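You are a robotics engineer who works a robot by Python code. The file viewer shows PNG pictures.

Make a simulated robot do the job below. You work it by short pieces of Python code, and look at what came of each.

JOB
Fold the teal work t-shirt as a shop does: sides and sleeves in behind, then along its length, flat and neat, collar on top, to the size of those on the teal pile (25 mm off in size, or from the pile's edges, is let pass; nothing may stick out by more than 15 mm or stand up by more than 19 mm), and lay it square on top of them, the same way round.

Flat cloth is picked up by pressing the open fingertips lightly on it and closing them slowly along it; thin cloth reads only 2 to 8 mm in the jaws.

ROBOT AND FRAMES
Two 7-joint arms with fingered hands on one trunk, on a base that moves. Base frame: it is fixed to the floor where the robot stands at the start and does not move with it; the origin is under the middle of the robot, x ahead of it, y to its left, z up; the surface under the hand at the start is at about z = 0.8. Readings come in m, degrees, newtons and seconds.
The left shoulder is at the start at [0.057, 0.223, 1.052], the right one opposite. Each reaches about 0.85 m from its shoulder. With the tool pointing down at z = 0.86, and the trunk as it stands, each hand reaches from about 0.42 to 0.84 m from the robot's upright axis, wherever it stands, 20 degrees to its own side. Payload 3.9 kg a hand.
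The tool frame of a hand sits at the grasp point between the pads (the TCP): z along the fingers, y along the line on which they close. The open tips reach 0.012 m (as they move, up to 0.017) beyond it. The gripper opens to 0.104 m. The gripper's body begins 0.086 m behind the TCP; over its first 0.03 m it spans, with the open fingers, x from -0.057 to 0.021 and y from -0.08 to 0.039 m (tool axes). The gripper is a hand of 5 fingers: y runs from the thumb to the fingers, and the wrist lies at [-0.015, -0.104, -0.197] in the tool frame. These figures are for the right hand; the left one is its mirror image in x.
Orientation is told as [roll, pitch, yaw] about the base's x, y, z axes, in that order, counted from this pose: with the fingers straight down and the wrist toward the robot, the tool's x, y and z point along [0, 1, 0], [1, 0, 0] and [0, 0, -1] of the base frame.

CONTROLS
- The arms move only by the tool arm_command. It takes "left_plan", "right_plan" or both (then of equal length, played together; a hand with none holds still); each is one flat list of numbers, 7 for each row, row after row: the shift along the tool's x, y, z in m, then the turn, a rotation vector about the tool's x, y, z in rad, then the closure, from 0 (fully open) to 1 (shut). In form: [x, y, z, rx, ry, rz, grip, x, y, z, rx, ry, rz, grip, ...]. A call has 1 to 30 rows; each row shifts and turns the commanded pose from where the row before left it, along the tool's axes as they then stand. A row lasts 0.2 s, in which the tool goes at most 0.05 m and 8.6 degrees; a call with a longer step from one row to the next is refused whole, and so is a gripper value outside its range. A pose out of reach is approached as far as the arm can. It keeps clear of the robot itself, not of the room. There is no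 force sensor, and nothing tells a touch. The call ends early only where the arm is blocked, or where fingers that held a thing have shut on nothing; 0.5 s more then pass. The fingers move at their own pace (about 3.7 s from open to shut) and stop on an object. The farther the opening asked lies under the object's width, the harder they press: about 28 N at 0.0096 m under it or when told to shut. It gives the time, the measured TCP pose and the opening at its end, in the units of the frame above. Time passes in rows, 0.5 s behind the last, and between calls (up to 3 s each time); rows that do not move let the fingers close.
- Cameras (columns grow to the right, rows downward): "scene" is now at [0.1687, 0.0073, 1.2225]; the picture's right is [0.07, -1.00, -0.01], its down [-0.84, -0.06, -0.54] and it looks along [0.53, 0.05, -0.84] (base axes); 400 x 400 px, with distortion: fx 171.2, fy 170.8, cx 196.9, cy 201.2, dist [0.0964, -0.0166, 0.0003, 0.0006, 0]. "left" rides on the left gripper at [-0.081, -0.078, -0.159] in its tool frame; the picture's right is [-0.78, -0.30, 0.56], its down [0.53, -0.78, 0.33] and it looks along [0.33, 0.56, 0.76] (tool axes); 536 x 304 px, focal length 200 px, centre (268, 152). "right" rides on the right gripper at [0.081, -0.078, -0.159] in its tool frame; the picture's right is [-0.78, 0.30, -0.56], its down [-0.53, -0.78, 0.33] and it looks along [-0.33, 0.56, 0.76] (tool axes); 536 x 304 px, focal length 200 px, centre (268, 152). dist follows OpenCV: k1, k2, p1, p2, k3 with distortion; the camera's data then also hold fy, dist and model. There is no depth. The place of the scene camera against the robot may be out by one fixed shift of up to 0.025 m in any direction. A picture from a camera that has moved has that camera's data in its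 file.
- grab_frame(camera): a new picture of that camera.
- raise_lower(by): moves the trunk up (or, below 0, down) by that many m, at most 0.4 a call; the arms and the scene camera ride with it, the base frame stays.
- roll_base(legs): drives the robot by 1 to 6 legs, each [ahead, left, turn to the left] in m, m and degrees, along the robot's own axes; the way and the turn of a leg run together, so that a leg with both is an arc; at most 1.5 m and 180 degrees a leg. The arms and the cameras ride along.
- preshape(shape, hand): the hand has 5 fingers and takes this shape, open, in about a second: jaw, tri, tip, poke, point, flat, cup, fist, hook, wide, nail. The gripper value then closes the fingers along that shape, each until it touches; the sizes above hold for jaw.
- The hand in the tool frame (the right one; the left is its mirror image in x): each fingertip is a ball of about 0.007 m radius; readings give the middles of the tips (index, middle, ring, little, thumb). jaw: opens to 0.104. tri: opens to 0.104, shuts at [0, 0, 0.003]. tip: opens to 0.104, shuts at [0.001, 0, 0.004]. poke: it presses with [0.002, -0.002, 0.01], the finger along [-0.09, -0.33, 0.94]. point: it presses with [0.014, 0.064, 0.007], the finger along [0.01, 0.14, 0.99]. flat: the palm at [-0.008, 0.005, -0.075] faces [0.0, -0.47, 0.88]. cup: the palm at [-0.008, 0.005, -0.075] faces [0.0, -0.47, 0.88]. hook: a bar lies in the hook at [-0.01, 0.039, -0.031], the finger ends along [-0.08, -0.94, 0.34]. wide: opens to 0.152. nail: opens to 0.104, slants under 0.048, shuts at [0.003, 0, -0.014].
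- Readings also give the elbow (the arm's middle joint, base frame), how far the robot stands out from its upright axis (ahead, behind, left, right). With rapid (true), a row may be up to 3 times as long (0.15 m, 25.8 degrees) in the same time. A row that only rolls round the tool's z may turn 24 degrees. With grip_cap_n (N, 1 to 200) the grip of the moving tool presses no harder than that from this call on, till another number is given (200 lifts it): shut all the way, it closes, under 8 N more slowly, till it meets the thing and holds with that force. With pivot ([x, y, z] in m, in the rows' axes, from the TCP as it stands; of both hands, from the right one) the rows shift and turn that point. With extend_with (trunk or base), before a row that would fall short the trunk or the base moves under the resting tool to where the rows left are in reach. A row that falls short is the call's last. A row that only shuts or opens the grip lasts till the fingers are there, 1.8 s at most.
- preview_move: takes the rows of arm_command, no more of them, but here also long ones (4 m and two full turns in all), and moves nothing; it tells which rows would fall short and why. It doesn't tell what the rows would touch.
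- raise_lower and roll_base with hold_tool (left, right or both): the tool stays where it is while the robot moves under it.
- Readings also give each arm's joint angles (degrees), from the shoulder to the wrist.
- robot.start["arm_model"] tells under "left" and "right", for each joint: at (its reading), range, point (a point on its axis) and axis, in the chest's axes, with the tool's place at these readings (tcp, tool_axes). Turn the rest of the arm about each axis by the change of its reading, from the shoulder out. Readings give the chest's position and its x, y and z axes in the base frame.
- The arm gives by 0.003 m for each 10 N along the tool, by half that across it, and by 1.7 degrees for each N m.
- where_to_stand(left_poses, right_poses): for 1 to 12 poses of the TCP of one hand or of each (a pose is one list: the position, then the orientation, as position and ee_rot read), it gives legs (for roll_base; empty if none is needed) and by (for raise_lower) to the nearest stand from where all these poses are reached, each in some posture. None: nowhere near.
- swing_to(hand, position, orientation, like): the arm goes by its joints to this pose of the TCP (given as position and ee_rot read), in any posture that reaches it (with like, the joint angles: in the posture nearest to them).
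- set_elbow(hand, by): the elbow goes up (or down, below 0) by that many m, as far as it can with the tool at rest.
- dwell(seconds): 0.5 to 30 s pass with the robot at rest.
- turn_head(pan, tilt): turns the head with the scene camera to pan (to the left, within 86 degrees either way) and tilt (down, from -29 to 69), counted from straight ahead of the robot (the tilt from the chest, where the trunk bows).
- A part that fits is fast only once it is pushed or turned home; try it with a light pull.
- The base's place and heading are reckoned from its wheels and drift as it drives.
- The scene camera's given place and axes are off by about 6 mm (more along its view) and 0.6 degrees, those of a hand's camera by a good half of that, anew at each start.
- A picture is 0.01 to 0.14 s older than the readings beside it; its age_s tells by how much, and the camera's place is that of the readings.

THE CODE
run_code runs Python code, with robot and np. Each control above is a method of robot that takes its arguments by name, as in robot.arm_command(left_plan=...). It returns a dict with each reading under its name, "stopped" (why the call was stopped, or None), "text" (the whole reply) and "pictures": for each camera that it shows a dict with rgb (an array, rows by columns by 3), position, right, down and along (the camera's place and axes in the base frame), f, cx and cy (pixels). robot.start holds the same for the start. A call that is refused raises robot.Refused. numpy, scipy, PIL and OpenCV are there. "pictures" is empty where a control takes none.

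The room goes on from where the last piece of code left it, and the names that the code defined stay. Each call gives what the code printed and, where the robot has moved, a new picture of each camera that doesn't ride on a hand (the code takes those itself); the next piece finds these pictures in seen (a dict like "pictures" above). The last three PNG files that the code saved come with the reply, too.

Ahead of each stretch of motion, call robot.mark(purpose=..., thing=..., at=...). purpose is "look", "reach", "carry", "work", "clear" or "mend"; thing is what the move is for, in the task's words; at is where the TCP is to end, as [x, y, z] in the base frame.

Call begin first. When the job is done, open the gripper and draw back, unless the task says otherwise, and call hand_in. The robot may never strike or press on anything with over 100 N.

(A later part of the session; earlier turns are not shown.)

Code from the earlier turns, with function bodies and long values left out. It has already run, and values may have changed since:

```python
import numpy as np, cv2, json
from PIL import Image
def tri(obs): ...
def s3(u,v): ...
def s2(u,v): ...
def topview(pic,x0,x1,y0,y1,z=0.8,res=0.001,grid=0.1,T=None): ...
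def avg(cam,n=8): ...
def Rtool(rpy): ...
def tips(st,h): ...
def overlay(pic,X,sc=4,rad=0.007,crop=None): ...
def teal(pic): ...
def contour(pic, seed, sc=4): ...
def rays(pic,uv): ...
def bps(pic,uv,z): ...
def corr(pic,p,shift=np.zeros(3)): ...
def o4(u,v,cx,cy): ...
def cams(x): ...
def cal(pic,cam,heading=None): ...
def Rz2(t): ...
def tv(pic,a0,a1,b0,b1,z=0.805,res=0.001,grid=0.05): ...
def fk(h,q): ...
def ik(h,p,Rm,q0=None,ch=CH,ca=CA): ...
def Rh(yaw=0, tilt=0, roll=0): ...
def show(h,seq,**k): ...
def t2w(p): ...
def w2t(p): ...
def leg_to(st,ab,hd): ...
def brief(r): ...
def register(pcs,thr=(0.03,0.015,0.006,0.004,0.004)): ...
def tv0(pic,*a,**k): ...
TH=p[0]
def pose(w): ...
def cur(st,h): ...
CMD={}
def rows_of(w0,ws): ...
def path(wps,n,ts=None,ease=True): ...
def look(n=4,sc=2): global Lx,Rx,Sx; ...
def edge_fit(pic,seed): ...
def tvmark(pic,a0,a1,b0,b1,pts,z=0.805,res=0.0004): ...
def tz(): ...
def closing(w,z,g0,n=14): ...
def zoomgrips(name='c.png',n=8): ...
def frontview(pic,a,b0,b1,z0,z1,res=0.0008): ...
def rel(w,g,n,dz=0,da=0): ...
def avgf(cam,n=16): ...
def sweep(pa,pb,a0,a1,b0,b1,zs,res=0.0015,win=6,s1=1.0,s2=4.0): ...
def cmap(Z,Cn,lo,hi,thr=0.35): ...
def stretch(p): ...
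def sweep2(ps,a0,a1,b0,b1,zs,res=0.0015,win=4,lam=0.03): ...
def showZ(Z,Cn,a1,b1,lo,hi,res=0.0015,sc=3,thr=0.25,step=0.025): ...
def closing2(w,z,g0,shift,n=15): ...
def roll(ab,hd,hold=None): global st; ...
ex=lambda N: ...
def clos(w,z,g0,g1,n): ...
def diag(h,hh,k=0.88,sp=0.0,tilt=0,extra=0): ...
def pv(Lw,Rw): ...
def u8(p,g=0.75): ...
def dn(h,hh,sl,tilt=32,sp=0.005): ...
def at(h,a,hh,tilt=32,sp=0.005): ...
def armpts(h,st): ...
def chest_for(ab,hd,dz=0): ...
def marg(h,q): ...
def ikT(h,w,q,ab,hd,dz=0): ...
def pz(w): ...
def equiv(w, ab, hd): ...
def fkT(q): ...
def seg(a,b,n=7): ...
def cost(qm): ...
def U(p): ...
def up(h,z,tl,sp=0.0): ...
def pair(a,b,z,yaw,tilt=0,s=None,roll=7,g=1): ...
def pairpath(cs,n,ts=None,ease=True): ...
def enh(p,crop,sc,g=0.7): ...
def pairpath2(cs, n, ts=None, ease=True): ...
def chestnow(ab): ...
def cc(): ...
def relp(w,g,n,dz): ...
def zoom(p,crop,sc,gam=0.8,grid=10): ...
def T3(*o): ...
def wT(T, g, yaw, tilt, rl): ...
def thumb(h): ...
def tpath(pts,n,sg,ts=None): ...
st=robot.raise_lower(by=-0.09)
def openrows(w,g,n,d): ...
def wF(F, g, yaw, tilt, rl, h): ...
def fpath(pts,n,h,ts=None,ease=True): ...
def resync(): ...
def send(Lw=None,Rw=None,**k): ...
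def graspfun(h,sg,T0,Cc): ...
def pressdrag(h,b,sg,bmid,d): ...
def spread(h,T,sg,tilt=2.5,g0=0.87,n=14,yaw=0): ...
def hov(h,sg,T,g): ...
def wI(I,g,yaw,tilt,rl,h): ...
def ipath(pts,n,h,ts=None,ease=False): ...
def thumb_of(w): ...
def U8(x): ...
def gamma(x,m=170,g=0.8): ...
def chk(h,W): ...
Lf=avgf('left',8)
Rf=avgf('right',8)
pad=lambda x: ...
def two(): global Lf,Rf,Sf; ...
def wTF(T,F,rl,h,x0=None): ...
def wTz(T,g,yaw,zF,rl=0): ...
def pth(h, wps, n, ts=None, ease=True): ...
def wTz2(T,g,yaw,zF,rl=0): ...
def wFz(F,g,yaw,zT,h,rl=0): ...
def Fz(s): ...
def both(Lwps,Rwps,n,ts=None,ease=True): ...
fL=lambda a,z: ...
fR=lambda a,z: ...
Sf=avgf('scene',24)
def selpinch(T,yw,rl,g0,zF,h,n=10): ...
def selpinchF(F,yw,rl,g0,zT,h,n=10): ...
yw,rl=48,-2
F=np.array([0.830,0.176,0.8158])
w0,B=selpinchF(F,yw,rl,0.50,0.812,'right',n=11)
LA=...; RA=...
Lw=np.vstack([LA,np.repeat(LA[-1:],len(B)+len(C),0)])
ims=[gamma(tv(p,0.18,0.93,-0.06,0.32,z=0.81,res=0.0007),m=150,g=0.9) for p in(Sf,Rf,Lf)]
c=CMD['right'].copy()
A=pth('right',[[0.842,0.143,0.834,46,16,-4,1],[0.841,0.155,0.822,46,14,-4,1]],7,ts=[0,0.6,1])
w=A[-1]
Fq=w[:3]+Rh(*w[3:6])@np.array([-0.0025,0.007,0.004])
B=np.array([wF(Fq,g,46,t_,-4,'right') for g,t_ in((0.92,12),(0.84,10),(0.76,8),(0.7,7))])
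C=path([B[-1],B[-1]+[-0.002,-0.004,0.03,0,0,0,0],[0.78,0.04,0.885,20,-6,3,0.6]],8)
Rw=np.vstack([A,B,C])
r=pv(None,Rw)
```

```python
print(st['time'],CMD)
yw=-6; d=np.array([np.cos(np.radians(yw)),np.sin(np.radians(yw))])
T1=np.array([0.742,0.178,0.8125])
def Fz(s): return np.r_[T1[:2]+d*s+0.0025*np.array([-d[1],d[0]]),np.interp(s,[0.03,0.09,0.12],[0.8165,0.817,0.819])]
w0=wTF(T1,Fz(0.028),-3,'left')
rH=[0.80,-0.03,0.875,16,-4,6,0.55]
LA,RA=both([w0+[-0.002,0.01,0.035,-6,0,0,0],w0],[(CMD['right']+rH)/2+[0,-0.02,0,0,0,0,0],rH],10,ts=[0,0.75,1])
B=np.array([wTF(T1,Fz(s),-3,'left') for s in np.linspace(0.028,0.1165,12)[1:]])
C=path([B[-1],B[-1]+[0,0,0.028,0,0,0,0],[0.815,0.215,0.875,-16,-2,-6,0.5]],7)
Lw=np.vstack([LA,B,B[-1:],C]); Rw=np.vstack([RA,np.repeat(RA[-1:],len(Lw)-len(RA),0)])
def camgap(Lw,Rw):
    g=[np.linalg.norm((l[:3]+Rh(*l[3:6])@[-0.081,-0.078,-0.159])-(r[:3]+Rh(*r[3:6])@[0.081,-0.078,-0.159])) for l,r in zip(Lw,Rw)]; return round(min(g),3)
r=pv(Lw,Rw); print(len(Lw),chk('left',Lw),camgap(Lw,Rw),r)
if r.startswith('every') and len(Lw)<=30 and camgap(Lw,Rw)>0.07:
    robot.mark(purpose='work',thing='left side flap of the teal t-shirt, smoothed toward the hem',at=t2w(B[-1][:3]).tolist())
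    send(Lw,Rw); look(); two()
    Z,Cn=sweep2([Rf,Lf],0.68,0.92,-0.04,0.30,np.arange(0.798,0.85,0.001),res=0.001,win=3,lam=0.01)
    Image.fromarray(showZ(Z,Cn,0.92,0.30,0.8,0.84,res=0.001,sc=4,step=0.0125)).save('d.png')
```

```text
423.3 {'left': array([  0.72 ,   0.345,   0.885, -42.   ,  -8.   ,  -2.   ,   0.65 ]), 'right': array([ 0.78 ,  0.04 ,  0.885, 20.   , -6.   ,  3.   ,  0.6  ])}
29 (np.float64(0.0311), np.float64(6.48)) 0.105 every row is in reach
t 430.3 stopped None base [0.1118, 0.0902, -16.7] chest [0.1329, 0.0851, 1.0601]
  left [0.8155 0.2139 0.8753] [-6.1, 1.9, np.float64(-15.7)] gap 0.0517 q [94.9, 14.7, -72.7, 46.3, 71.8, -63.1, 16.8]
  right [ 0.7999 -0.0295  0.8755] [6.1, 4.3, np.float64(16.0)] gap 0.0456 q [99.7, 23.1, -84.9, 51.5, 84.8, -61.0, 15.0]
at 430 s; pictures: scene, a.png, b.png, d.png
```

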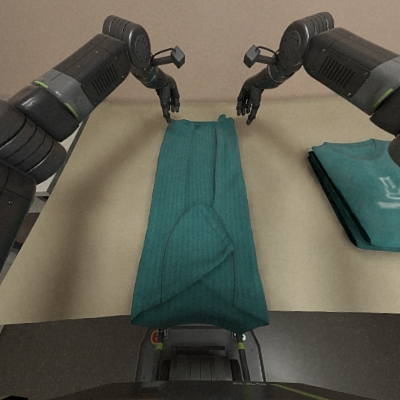

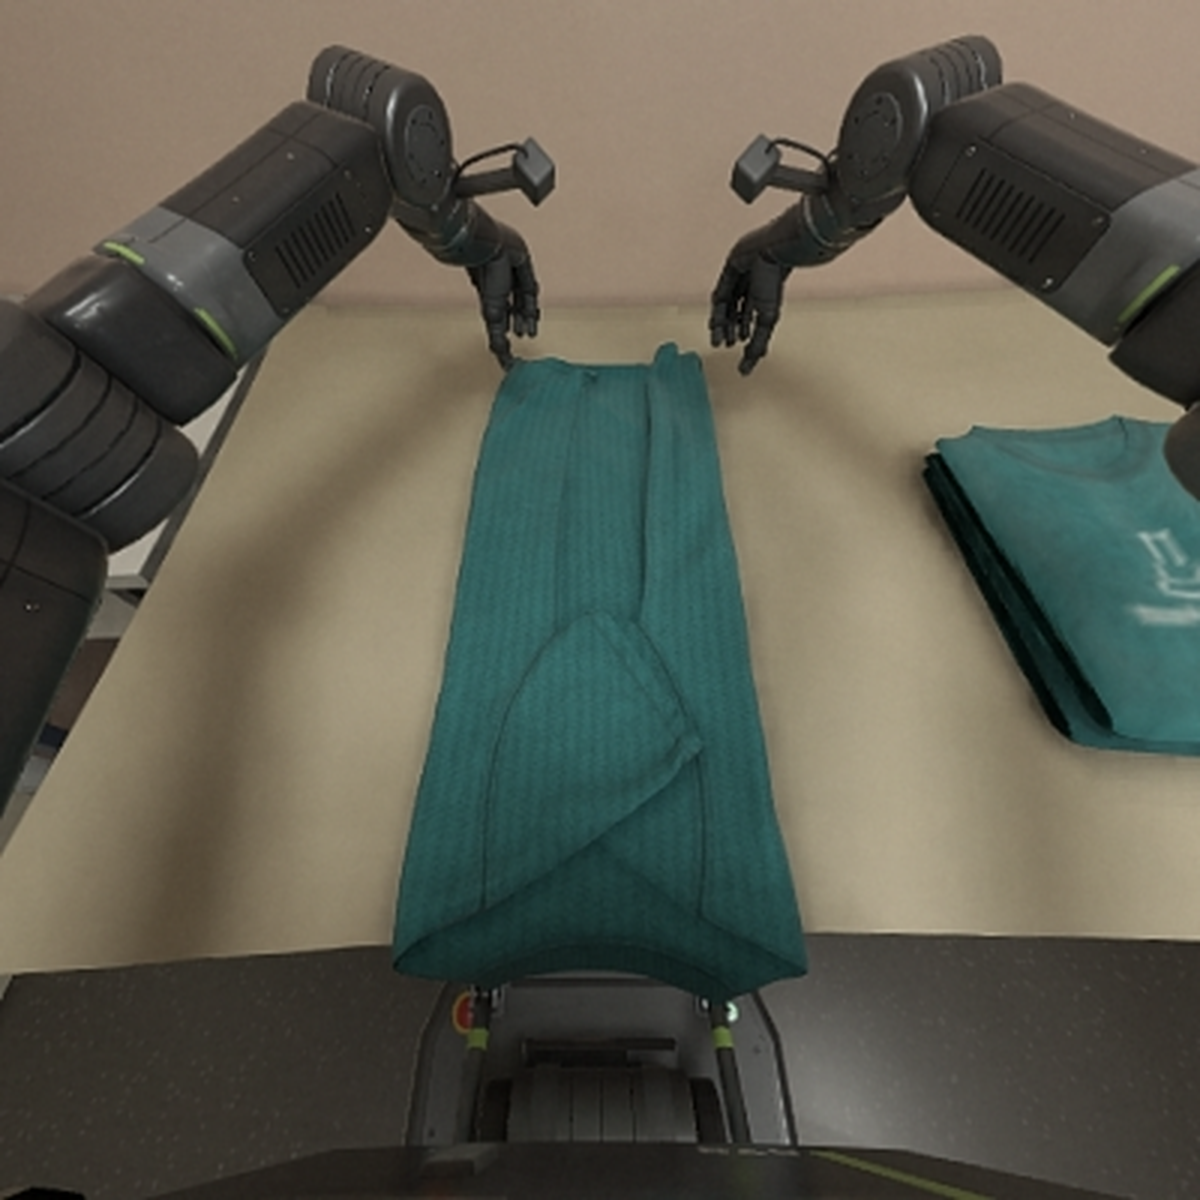

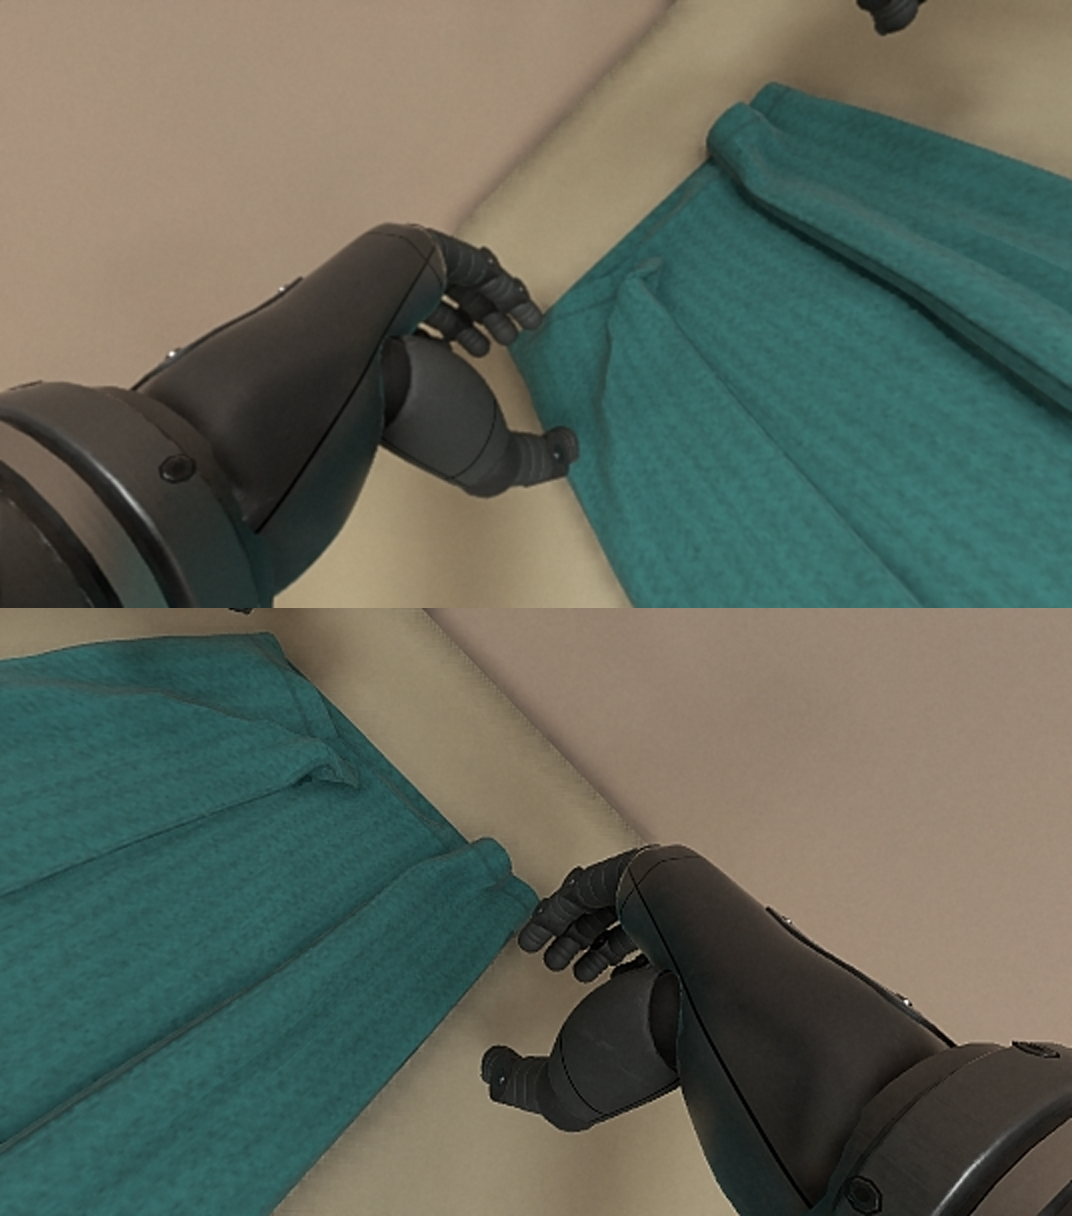

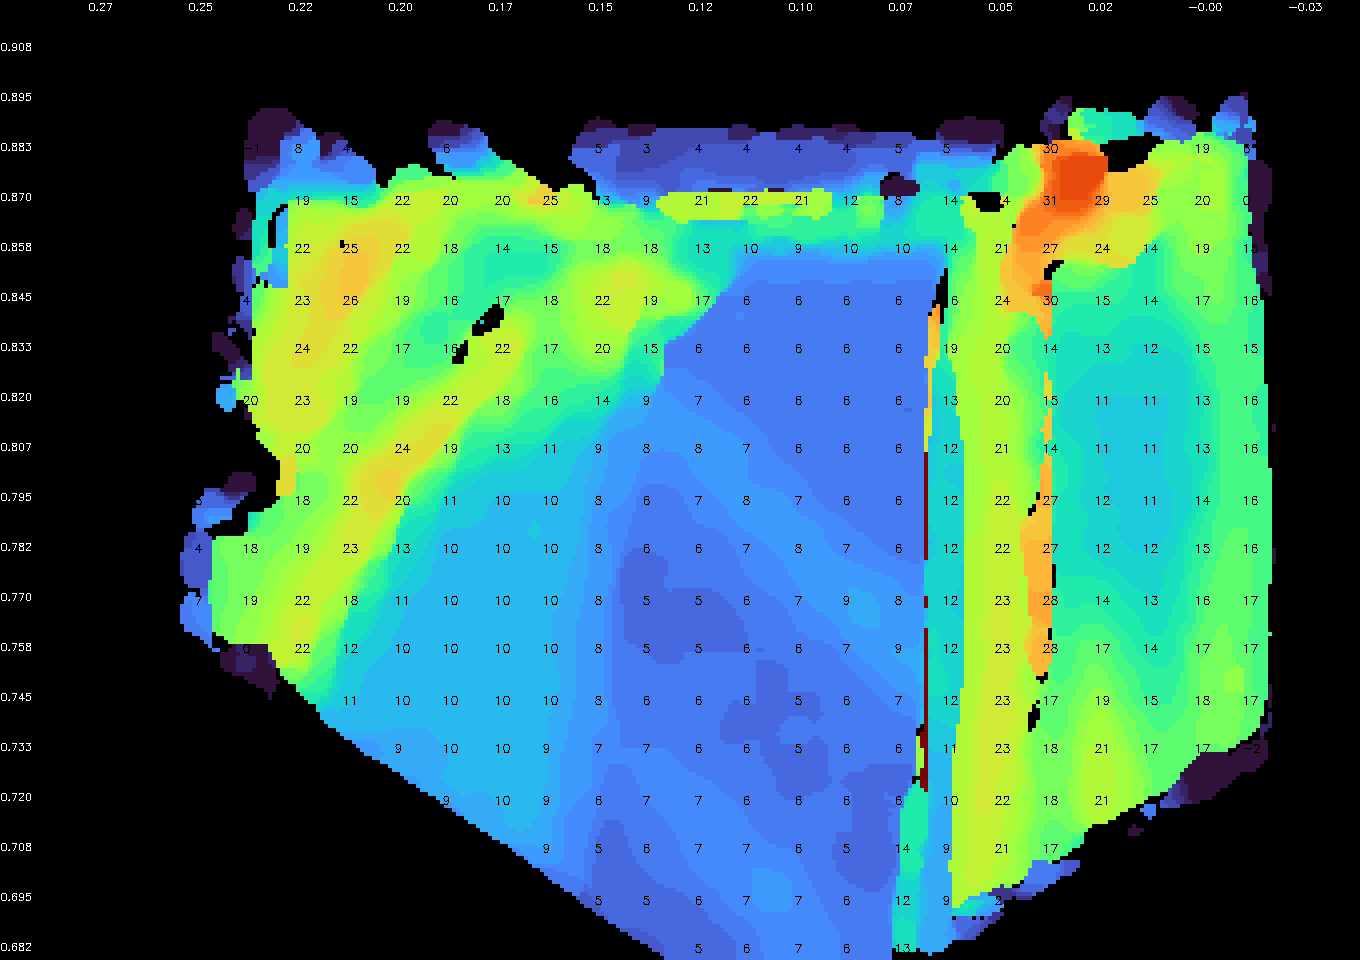

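```python
def hempinch(T,sg,g0=0.53,n=12):
    zf=lambda g:np.interp(g,[0.5,0.85,1],[0.8078,0.8078,0.8115])
    f=lambda g:wTz2(T,g,sg*16,zf(g),sg*6)
    B=np.array([f(g) for g in np.linspace(g0,1,n+1)[1:]]); return f(g0),np.vstack([B,B[-1:],B[-1:],B[-1:]])
TL=np.array([0.836,0.191,0.8128]); TR=np.array([0.837,0.024,0.8128])
l0,LB=hempinch(TL,-1); r0,RB=hempinch(TR,+1)
LA,RA=both([l0+[-0.003,0.003,0.034,0,3,0,0],l0],[r0+[-0.003,-0.003,0.034,0,3,0,0],r0],9,ts=[0,0.62,1])
LC=path([LB[-1],LB[-1]+[-0.012,0,0.035,0,4,0,0]],5); RC=path([RB[-1],RB[-1]+[-0.012,0,0.035,0,4,0,0]],5)
Lw=np.vstack([LA,LB,LC]); Rw=np.vstack([RA,RB,RC])
r=pv(Lw,Rw); print(len(Lw),l0.round(4),LB[-1].round(4),chk('left',Lw),camgap(Lw,Rw),r)
if r.startswith('every') and len(Lw)<=30 and camgap(Lw,Rw)>0.065:
    robot.mark(purpose='reach',thing='hem of the teal t-shirt, with both side flaps',at=t2w(RB[-1][:3]).tolist())
    send(Lw,Rw); look(); tz(); two()
    Image.fromarray(np.hstack([zoom(Lf,(210,110,370,240),6,gam=0.8),zoom(Rf,(166,110,326,240),6,gam=0.7)])).save('e.png')
```

```text
29 [  0.8673   0.1823   0.8135 -16.      -3.1408  -6.       0.53  ] [  0.8437   0.1891   0.8153 -16.       0.382   -6.       1.    ] (np.float64(0.0153), np.float64(1.85)) 0.065 left hand would fall short: row 4, 5, 6, 7, 8, 9 (row 4: the arm is stretched; short by 0.005 m and 0.0 degrees; another posture of the arm reaches the last pose; with extend_with the robot looks for a place from which the rows are in reach)
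right hand would fall short: row 5, 6, 7, 8, 9 (row 5: the arm is stretched; short by 0.015 m and 0.0 degrees; another posture of the arm reaches the last pose; with extend_with the robot looks for a place from which the rows are in reach)
at 430 s; pictures: scene
```

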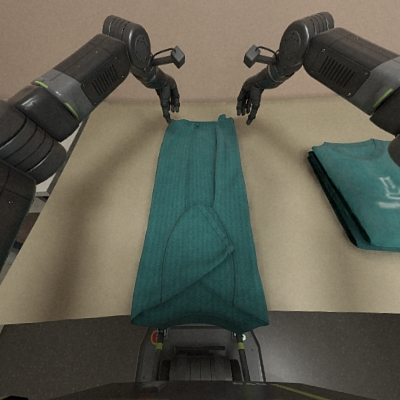

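```python
robot.mark(purpose='reach',thing='hem of the teal t-shirt, with both side flaps',at=t2w([0.845,0.026,0.815]).tolist())
roll([0.093,0.117],0)
print(w2t(np.r_[st['robot x, y, heading'][:2],0]),st['robot x, y, heading'][2]-TH)
two()
ims=[gamma(tv(p,0.76,0.93,-0.04,0.28,z=0.815,res=0.0005,grid=0.02),m=150,g=0.9) for p in(Sf,Rf,Lf)]
Image.fromarray(np.hstack(ims)).save('c.png')
def hempinch(T,sg,g0=0.58,n=11):
    zf=lambda g:np.interp(g,[0.5,0.85,1],[0.808,0.808,0.8112])
    f=lambda g:wTz2(T,g,sg*17,zf(g),sg*7)
    B=np.array([f(g) for g in np.linspace(g0,1,n+1)[1:]]); return f(g0),np.vstack([B,B[-1:],B[-1:],B[-1:]])
TL=np.array([0.836,0.192,0.812]); TR=np.array([0.837,0.023,0.812])
l0,LB=hempinch(TL,-1); r0,RB=hempinch(TR,+1)
LA,RA=both([l0+[-0.002,0.003,0.034,0,3,0,0],l0],[r0+[-0.002,-0.003,0.034,0,3,0,0],r0],9,ts=[0,0.62,1])
LC=path([LB[-1],LB[-1]+[-0.012,0,0.035,0,4,0,0]],5); RC=path([RB[-1],RB[-1]+[-0.012,0,0.035,0,4,0,0]],5)
Lw=np.vstack([LA,LB,LC]); Rw=np.vstack([RA,RB,RC])
r=pv(Lw,Rw); print(len(Lw),l0.round(4),LB[-1].round(4),chk('left',Lw),camgap(Lw,Rw),r)
```

```text
t 431.8 stopped None base [0.1246, 0.0838, -16.2] chest [0.1464, 0.0796, 1.0601]
  left [0.8294 0.2154 0.8753] [-6.1, 1.9, np.float64(-15.5)] gap 0.0517 q [94.9, 14.8, -72.7, 46.3, 71.8, -63.1, 16.9]
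  right [ 0.8151 -0.0279  0.8756] [6.1, 4.3, np.float64(16.3)] gap 0.0456 q [99.8, 23.1, -84.9, 51.6, 84.8, -61.0, 15.0]
[0.09273548 0.11651245 0.        ] 0.26403476386217406
28 [  0.8647   0.1835   0.8132 -17.      -2.4418  -7.       0.58  ] [  0.8437   0.19     0.8147 -17.       1.337   -7.       1.    ] (np.float64(0.0121), np.float64(1.56)) 0.077 left hand would fall short: row 7, 8, 9 (row 7: the arm is stretched; short by 0.004 m and 0.0 degrees; another posture of the arm reaches the last pose; with extend_with the robot looks for a place from which the rows are in reach)
right hand would fall short: row 8, 9 (row 8: the arm is stretched; short by 0.006 m and 1.0 degrees; another posture of the arm reaches the last pose; with extend_with the robot looks for a place from which the rows are in reach)
at 432 s; pictures: scene, c.png
```

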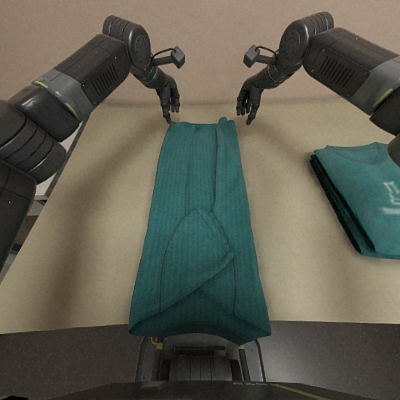

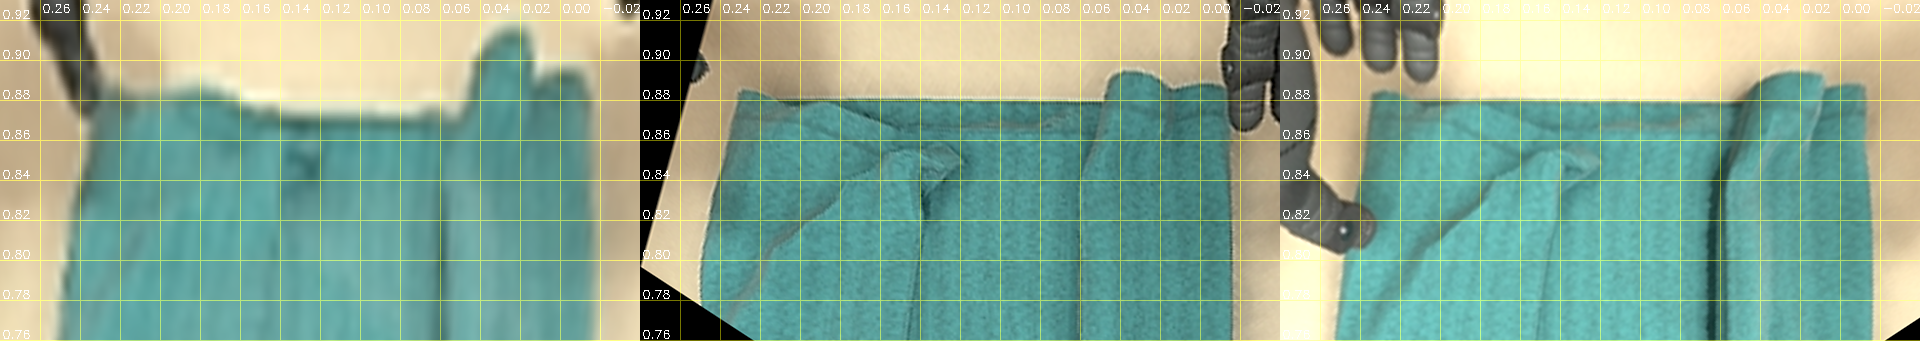

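```python
g0=0.54
def hem_in(Ta,Tb,sg):
    wa=wT(Ta,g0,sg*17,9,sg*7); wb=wT(Tb,g0,sg*17,8,sg*7); wc=wTz2(Tb,g0,sg*17,0.808,sg*7); return wa,wb,wc
TLa=np.array([0.837,0.192,0.8112]); TRa=np.array([0.840,0.023,0.8112]); TL=TLa+[-0.014,0,0.0004]; TR=TRa+[-0.016,0,0.0004]
la,lb,lc=hem_in(TLa,TL,-1); ra,rb,rc=hem_in(TRa,TR,+1)
LA,RA=both([la+[-0.002,0.003,0.03,0,0,0,0],la],[ra+[-0.002,-0.003,0.03,0,0,0,0],ra],9,ts=[0,0.62,1])
Lw=np.vstack([LA,path([la,lb],4)]); Rw=np.vstack([RA,path([ra,rb],4)])
r=pv(np.vstack([Lw,lc[None]]),np.vstack([Rw,rc[None]])); print(len(Lw),chk('left',Lw),camgap(Lw,Rw),r)
if r.startswith('every'):
    send(Lw,Rw); look(); tz(); two()
    ims=[gamma(tv(p,0.76,0.93,-0.04,0.28,z=0.815,res=0.0005,grid=0.02),m=150,g=0.9) for p in(Sf,Rf,Lf)]
    Image.fromarray(np.hstack(ims)).save('c.png')
```

```text
13 (np.float64(0.0125), np.float64(2.9)) 0.093 every row is in reach
t 434.8 stopped None base [0.1246, 0.0838, -16.2] chest [0.1458, 0.0801, 1.0602]
  left [0.8532 0.1833 0.8204] [-6.9, -8.0, np.float64(-16.9)] gap 0.0477 q [87.3, 12.9, -72.0, 46.3, 64.9, -47.3, 18.2]
  right [0.8543 0.0322 0.8196] [6.7, -8.2, np.float64(16.8)] gap 0.0468 q [92.4, 17.2, -86.0, 48.2, 76.4, -41.7, 19.5]
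left [[0.8817, 0.1684, 0.8214], [0.8858, 0.1842, 0.8197], [0.8918, 0.1994, 0.8203], [0.8974, 0.2166, 0.832], [0.8246, 0.192, 0.8123]]
right [[0.8817, 0.0471, 0.8211], [0.8873, 0.0313, 0.8185], [0.8913, 0.0149, 0.8203], [0.8972, -0.0011, 0.831], [0.825, 0.0235, 0.8125]]
at 435 s; pictures: scene, a.png, b.png, c.png
```

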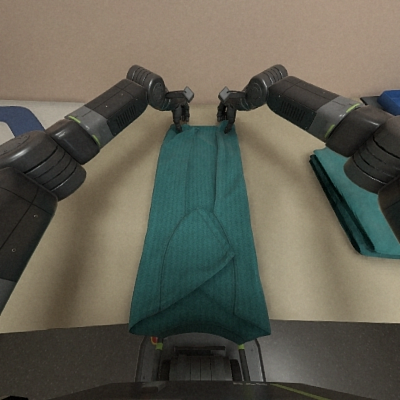

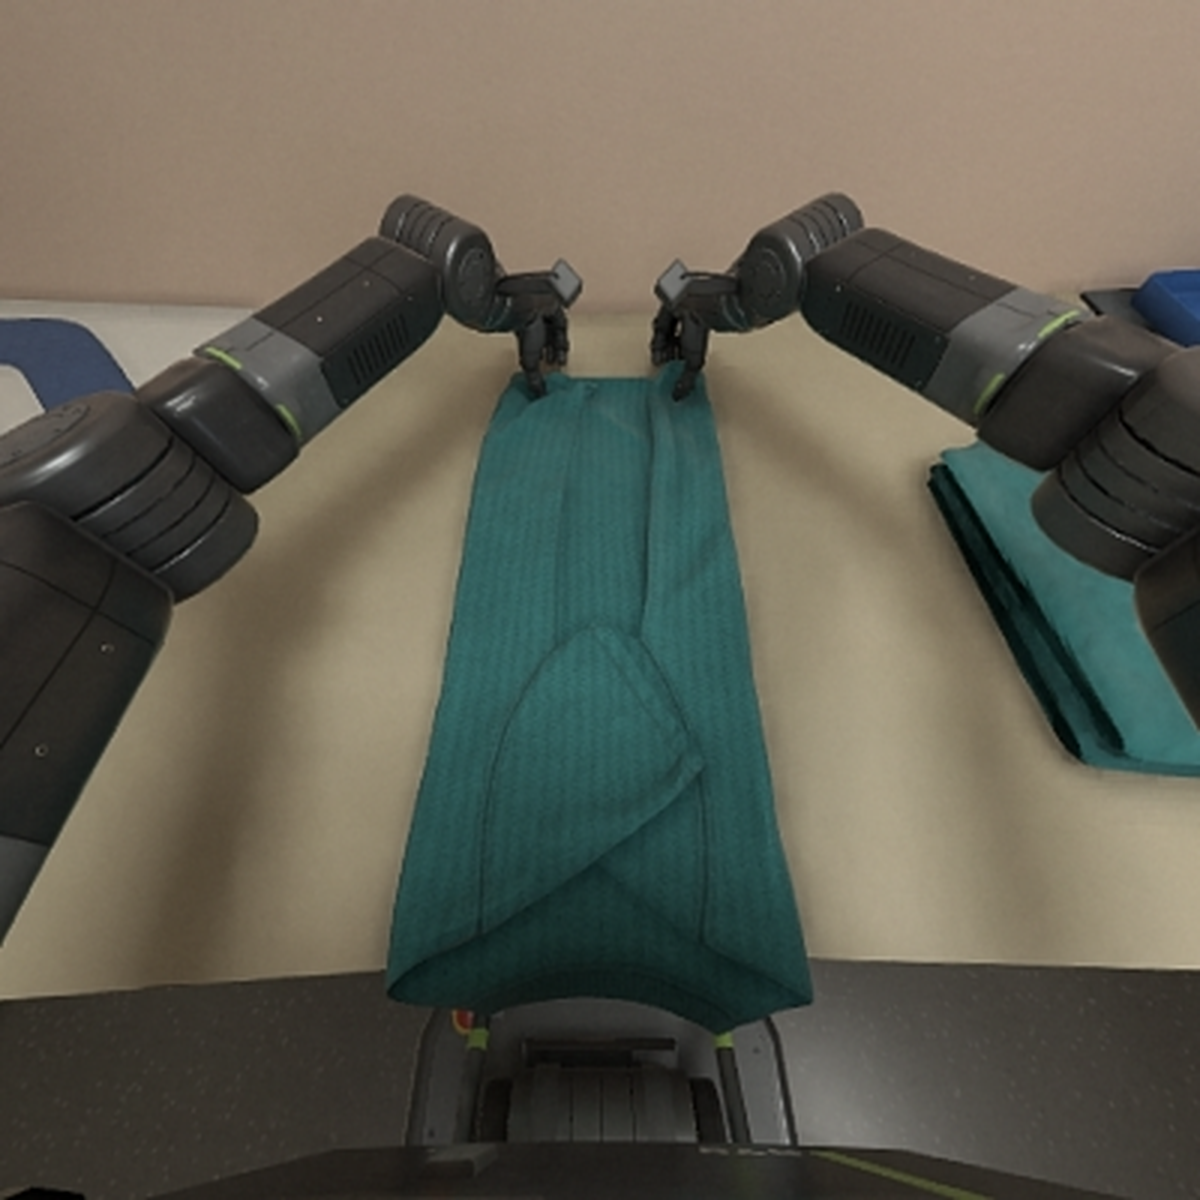

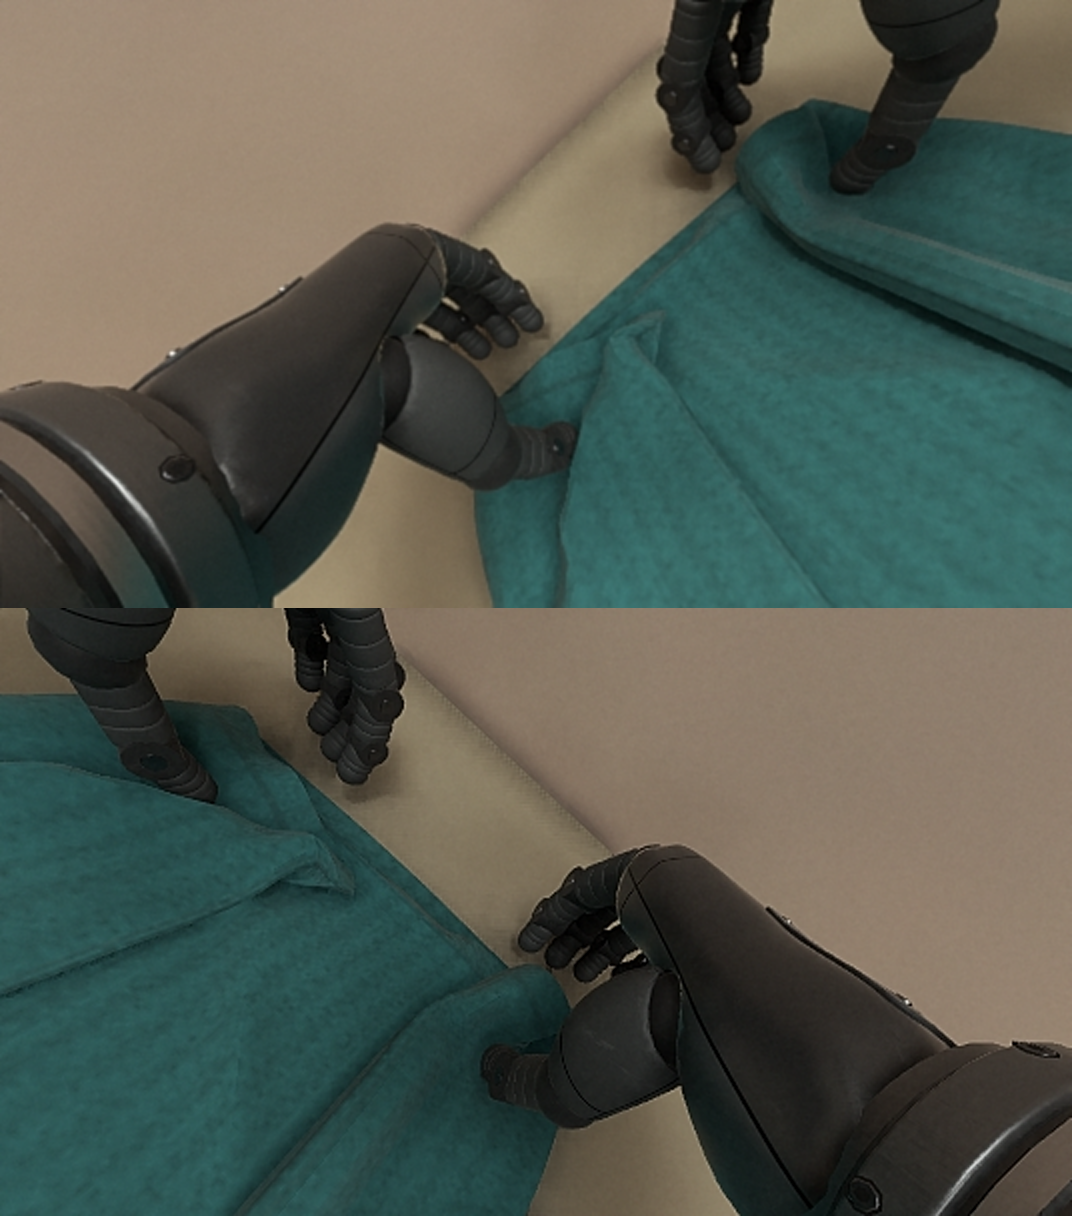

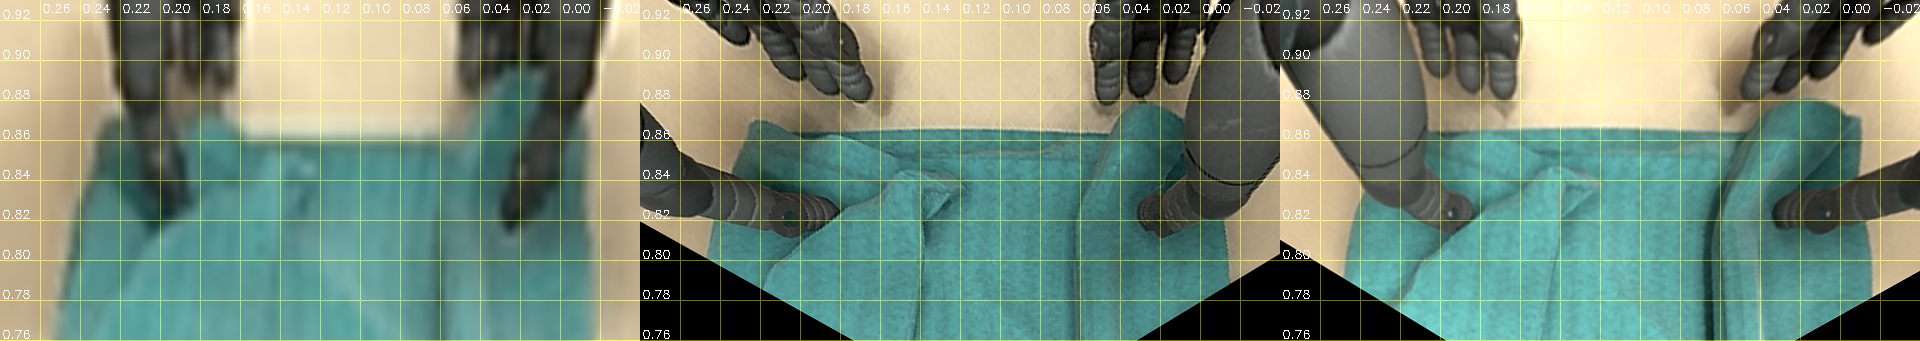

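```python
def hemclose(T,sg,n=12):
    zf=lambda g:np.interp(g,[0.5,0.85,1],[0.8078,0.8078,0.811])
    f=lambda g:wTz2(T,g,sg*17,zf(g),sg*7)
    B=np.array([f(g) for g in np.linspace(g0,1,n+1)[1:]]); return f(g0),np.vstack([B,B[-1:],B[-1:],B[-1:]])
l0,LB=hemclose(TL+[0,0,0.0004],-1); r0,RB=hemclose(TR+[0,0,0.0004],+1)
LA,RA=both([l0],[r0],3)
LC=path([LB[-1],LB[-1]+[-0.014,0,0.04,0,4,0,0]],5); RC=path([RB[-1],RB[-1]+[-0.014,0,0.04,0,4,0,0]],5)
Lw=np.vstack([LA,LA[-1:],LB,LC]); Rw=np.vstack([RA,RA[-1:],RB,RC])
r=pv(Lw,Rw); print(len(Lw),chk('left',Lw),camgap(Lw,Rw),r)
if r.startswith('every'):
    send(Lw,Rw); look(); tz(); two()
    Image.fromarray(np.hstack([zoom(Lf,(300,20,460,150),6,gam=0.7),zoom(Rf,(76,20,236,150),6,gam=0.6)])).save('e.png')
```

```text
24 (np.float64(0.0111), np.float64(4.5)) 0.076 every row is in reach
t 440.6 stopped None base [0.1246, 0.0838, -16.2] chest [0.146, 0.0799, 1.0607]
  left [0.8158 0.1906 0.8543] [-7.0, -4.9, np.float64(-17.0)] gap 0.004 q [90.0, 19.7, -73.7, 60.5, 64.9, -55.7, 26.3]
  right [0.8172 0.0252 0.8542] [6.9, -4.7, np.float64(16.8)] gap 0.0053 q [96.3, 23.6, -86.6, 61.5, 75.0, -49.5, 27.3]
left [[0.8226, 0.1817, 0.8519], [0.8267, 0.1979, 0.8495], [0.8273, 0.2157, 0.851], [0.8325, 0.2316, 0.8611], [0.8108, 0.1917, 0.853]]
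right [[0.8288, 0.0318, 0.8525], [0.8336, 0.0183, 0.8502], [0.8306, 0.0016, 0.85], [0.8358, -0.0141, 0.8619], [0.8176, 0.0217, 0.8551]]
at 441 s; pictures: scene, a.png, b.png, e.png
```

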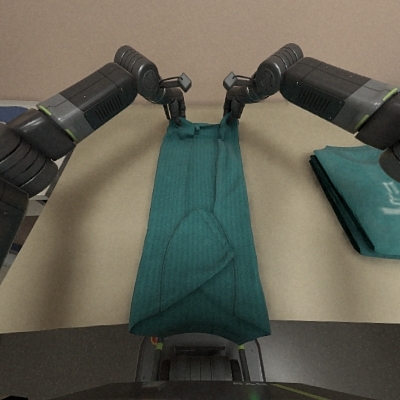

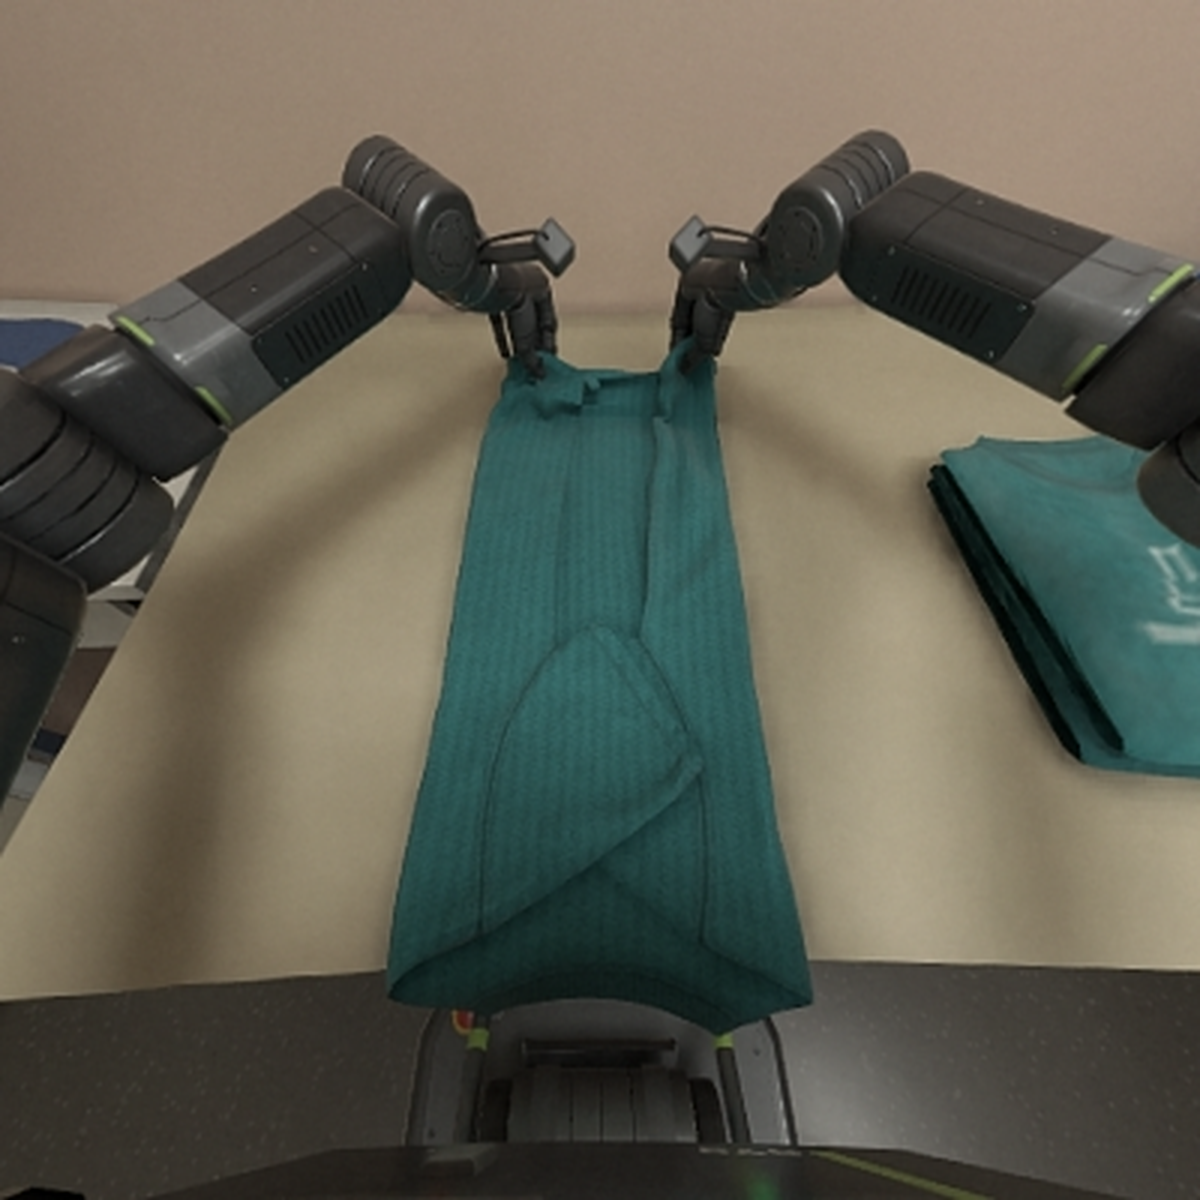

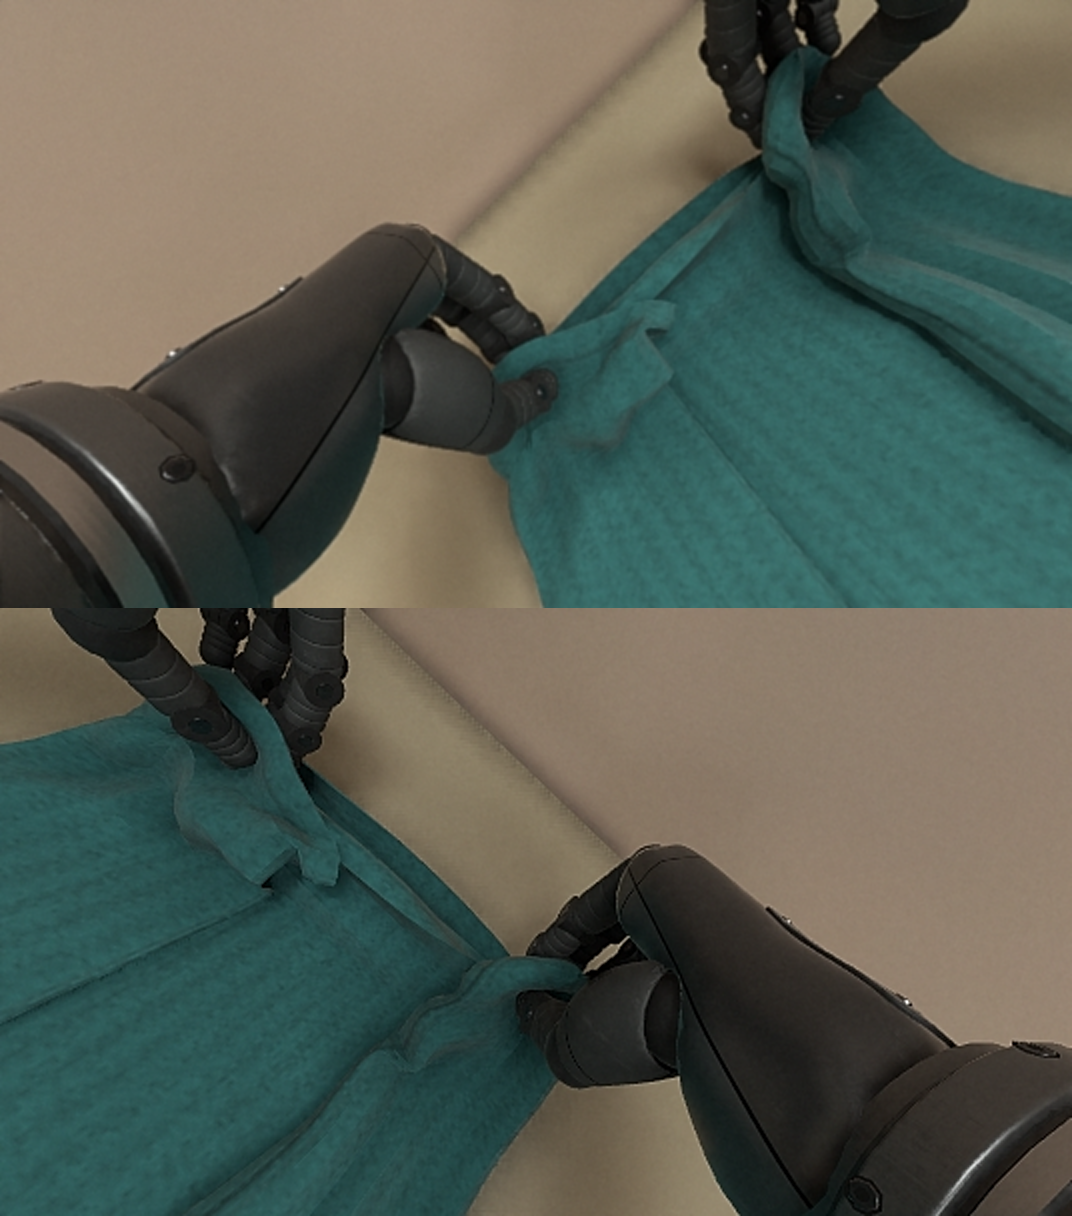

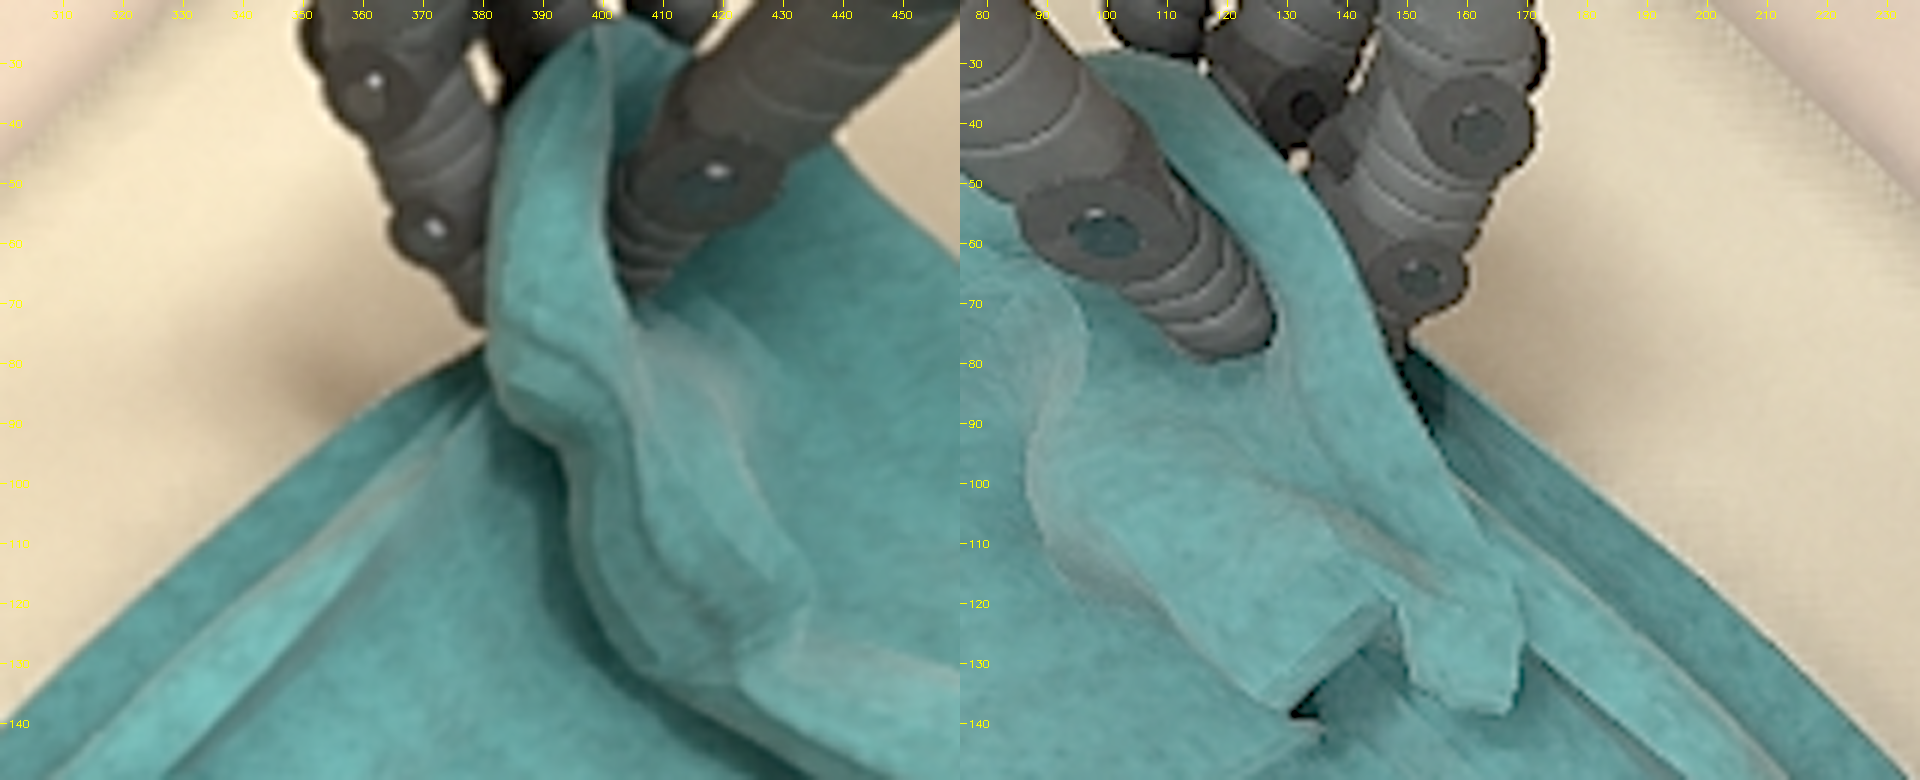

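```python
def PP(a,bc,z,tl,s=0.083,yw=17,rl=7,g=1): return [a,bc+s,z,-yw,tl,-rl,g],[a,bc-s,z,yw,tl,rl,g]
def bothP(ps,n,ts=None,ease=True): return both([p[0] for p in ps],[p[1] for p in ps],n,ts,ease)
print(CMD)
Lw,Rw=bothP([PP(0.74,0.109,0.918,12),PP(0.64,0.111,1.015,25),PP(0.56,0.113,1.092,36)],18)
r=pv(Lw,Rw); print(len(Lw),chk('left',Lw),camgap(Lw,Rw),r)
if r.startswith('every'):
    robot.mark(purpose='work',thing='teal t-shirt, folded along its length',at=t2w([0.26,0.035,0.832]).tolist())
    send(Lw,Rw); look(); two()
```

```text
{'left': array([  0.8166989 ,   0.1899648 ,   0.85461435, -17.        ,
         4.95497387,  -7.        ,   1.        ]), 'right': array([ 0.8176989 ,  0.0250352 ,  0.85461435, 17.        ,  4.95497387,
        7.        ,  1.        ])}
18 (np.float64(0.0257), np.float64(2.5)) 0.103 every row is in reach
t 444.9 stopped None base [0.1246, 0.0838, -16.2] chest [0.1435, 0.0806, 1.0609]
  left [0.5582 0.1973 1.0919] [-7.1, -36.0, np.float64(-16.9)] gap 0.004 q [102.3, 48.0, -59.9, 136.9, 48.6, -78.8, 71.1]
  right [0.5587 0.0302 1.0915] [7.1, -36.0, np.float64(16.7)] gap 0.0046 q [115.1, 54.1, -74.1, 137.5, 50.6, -70.4, 76.6]
at 445 s; pictures: scene, a.png, b.png
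```

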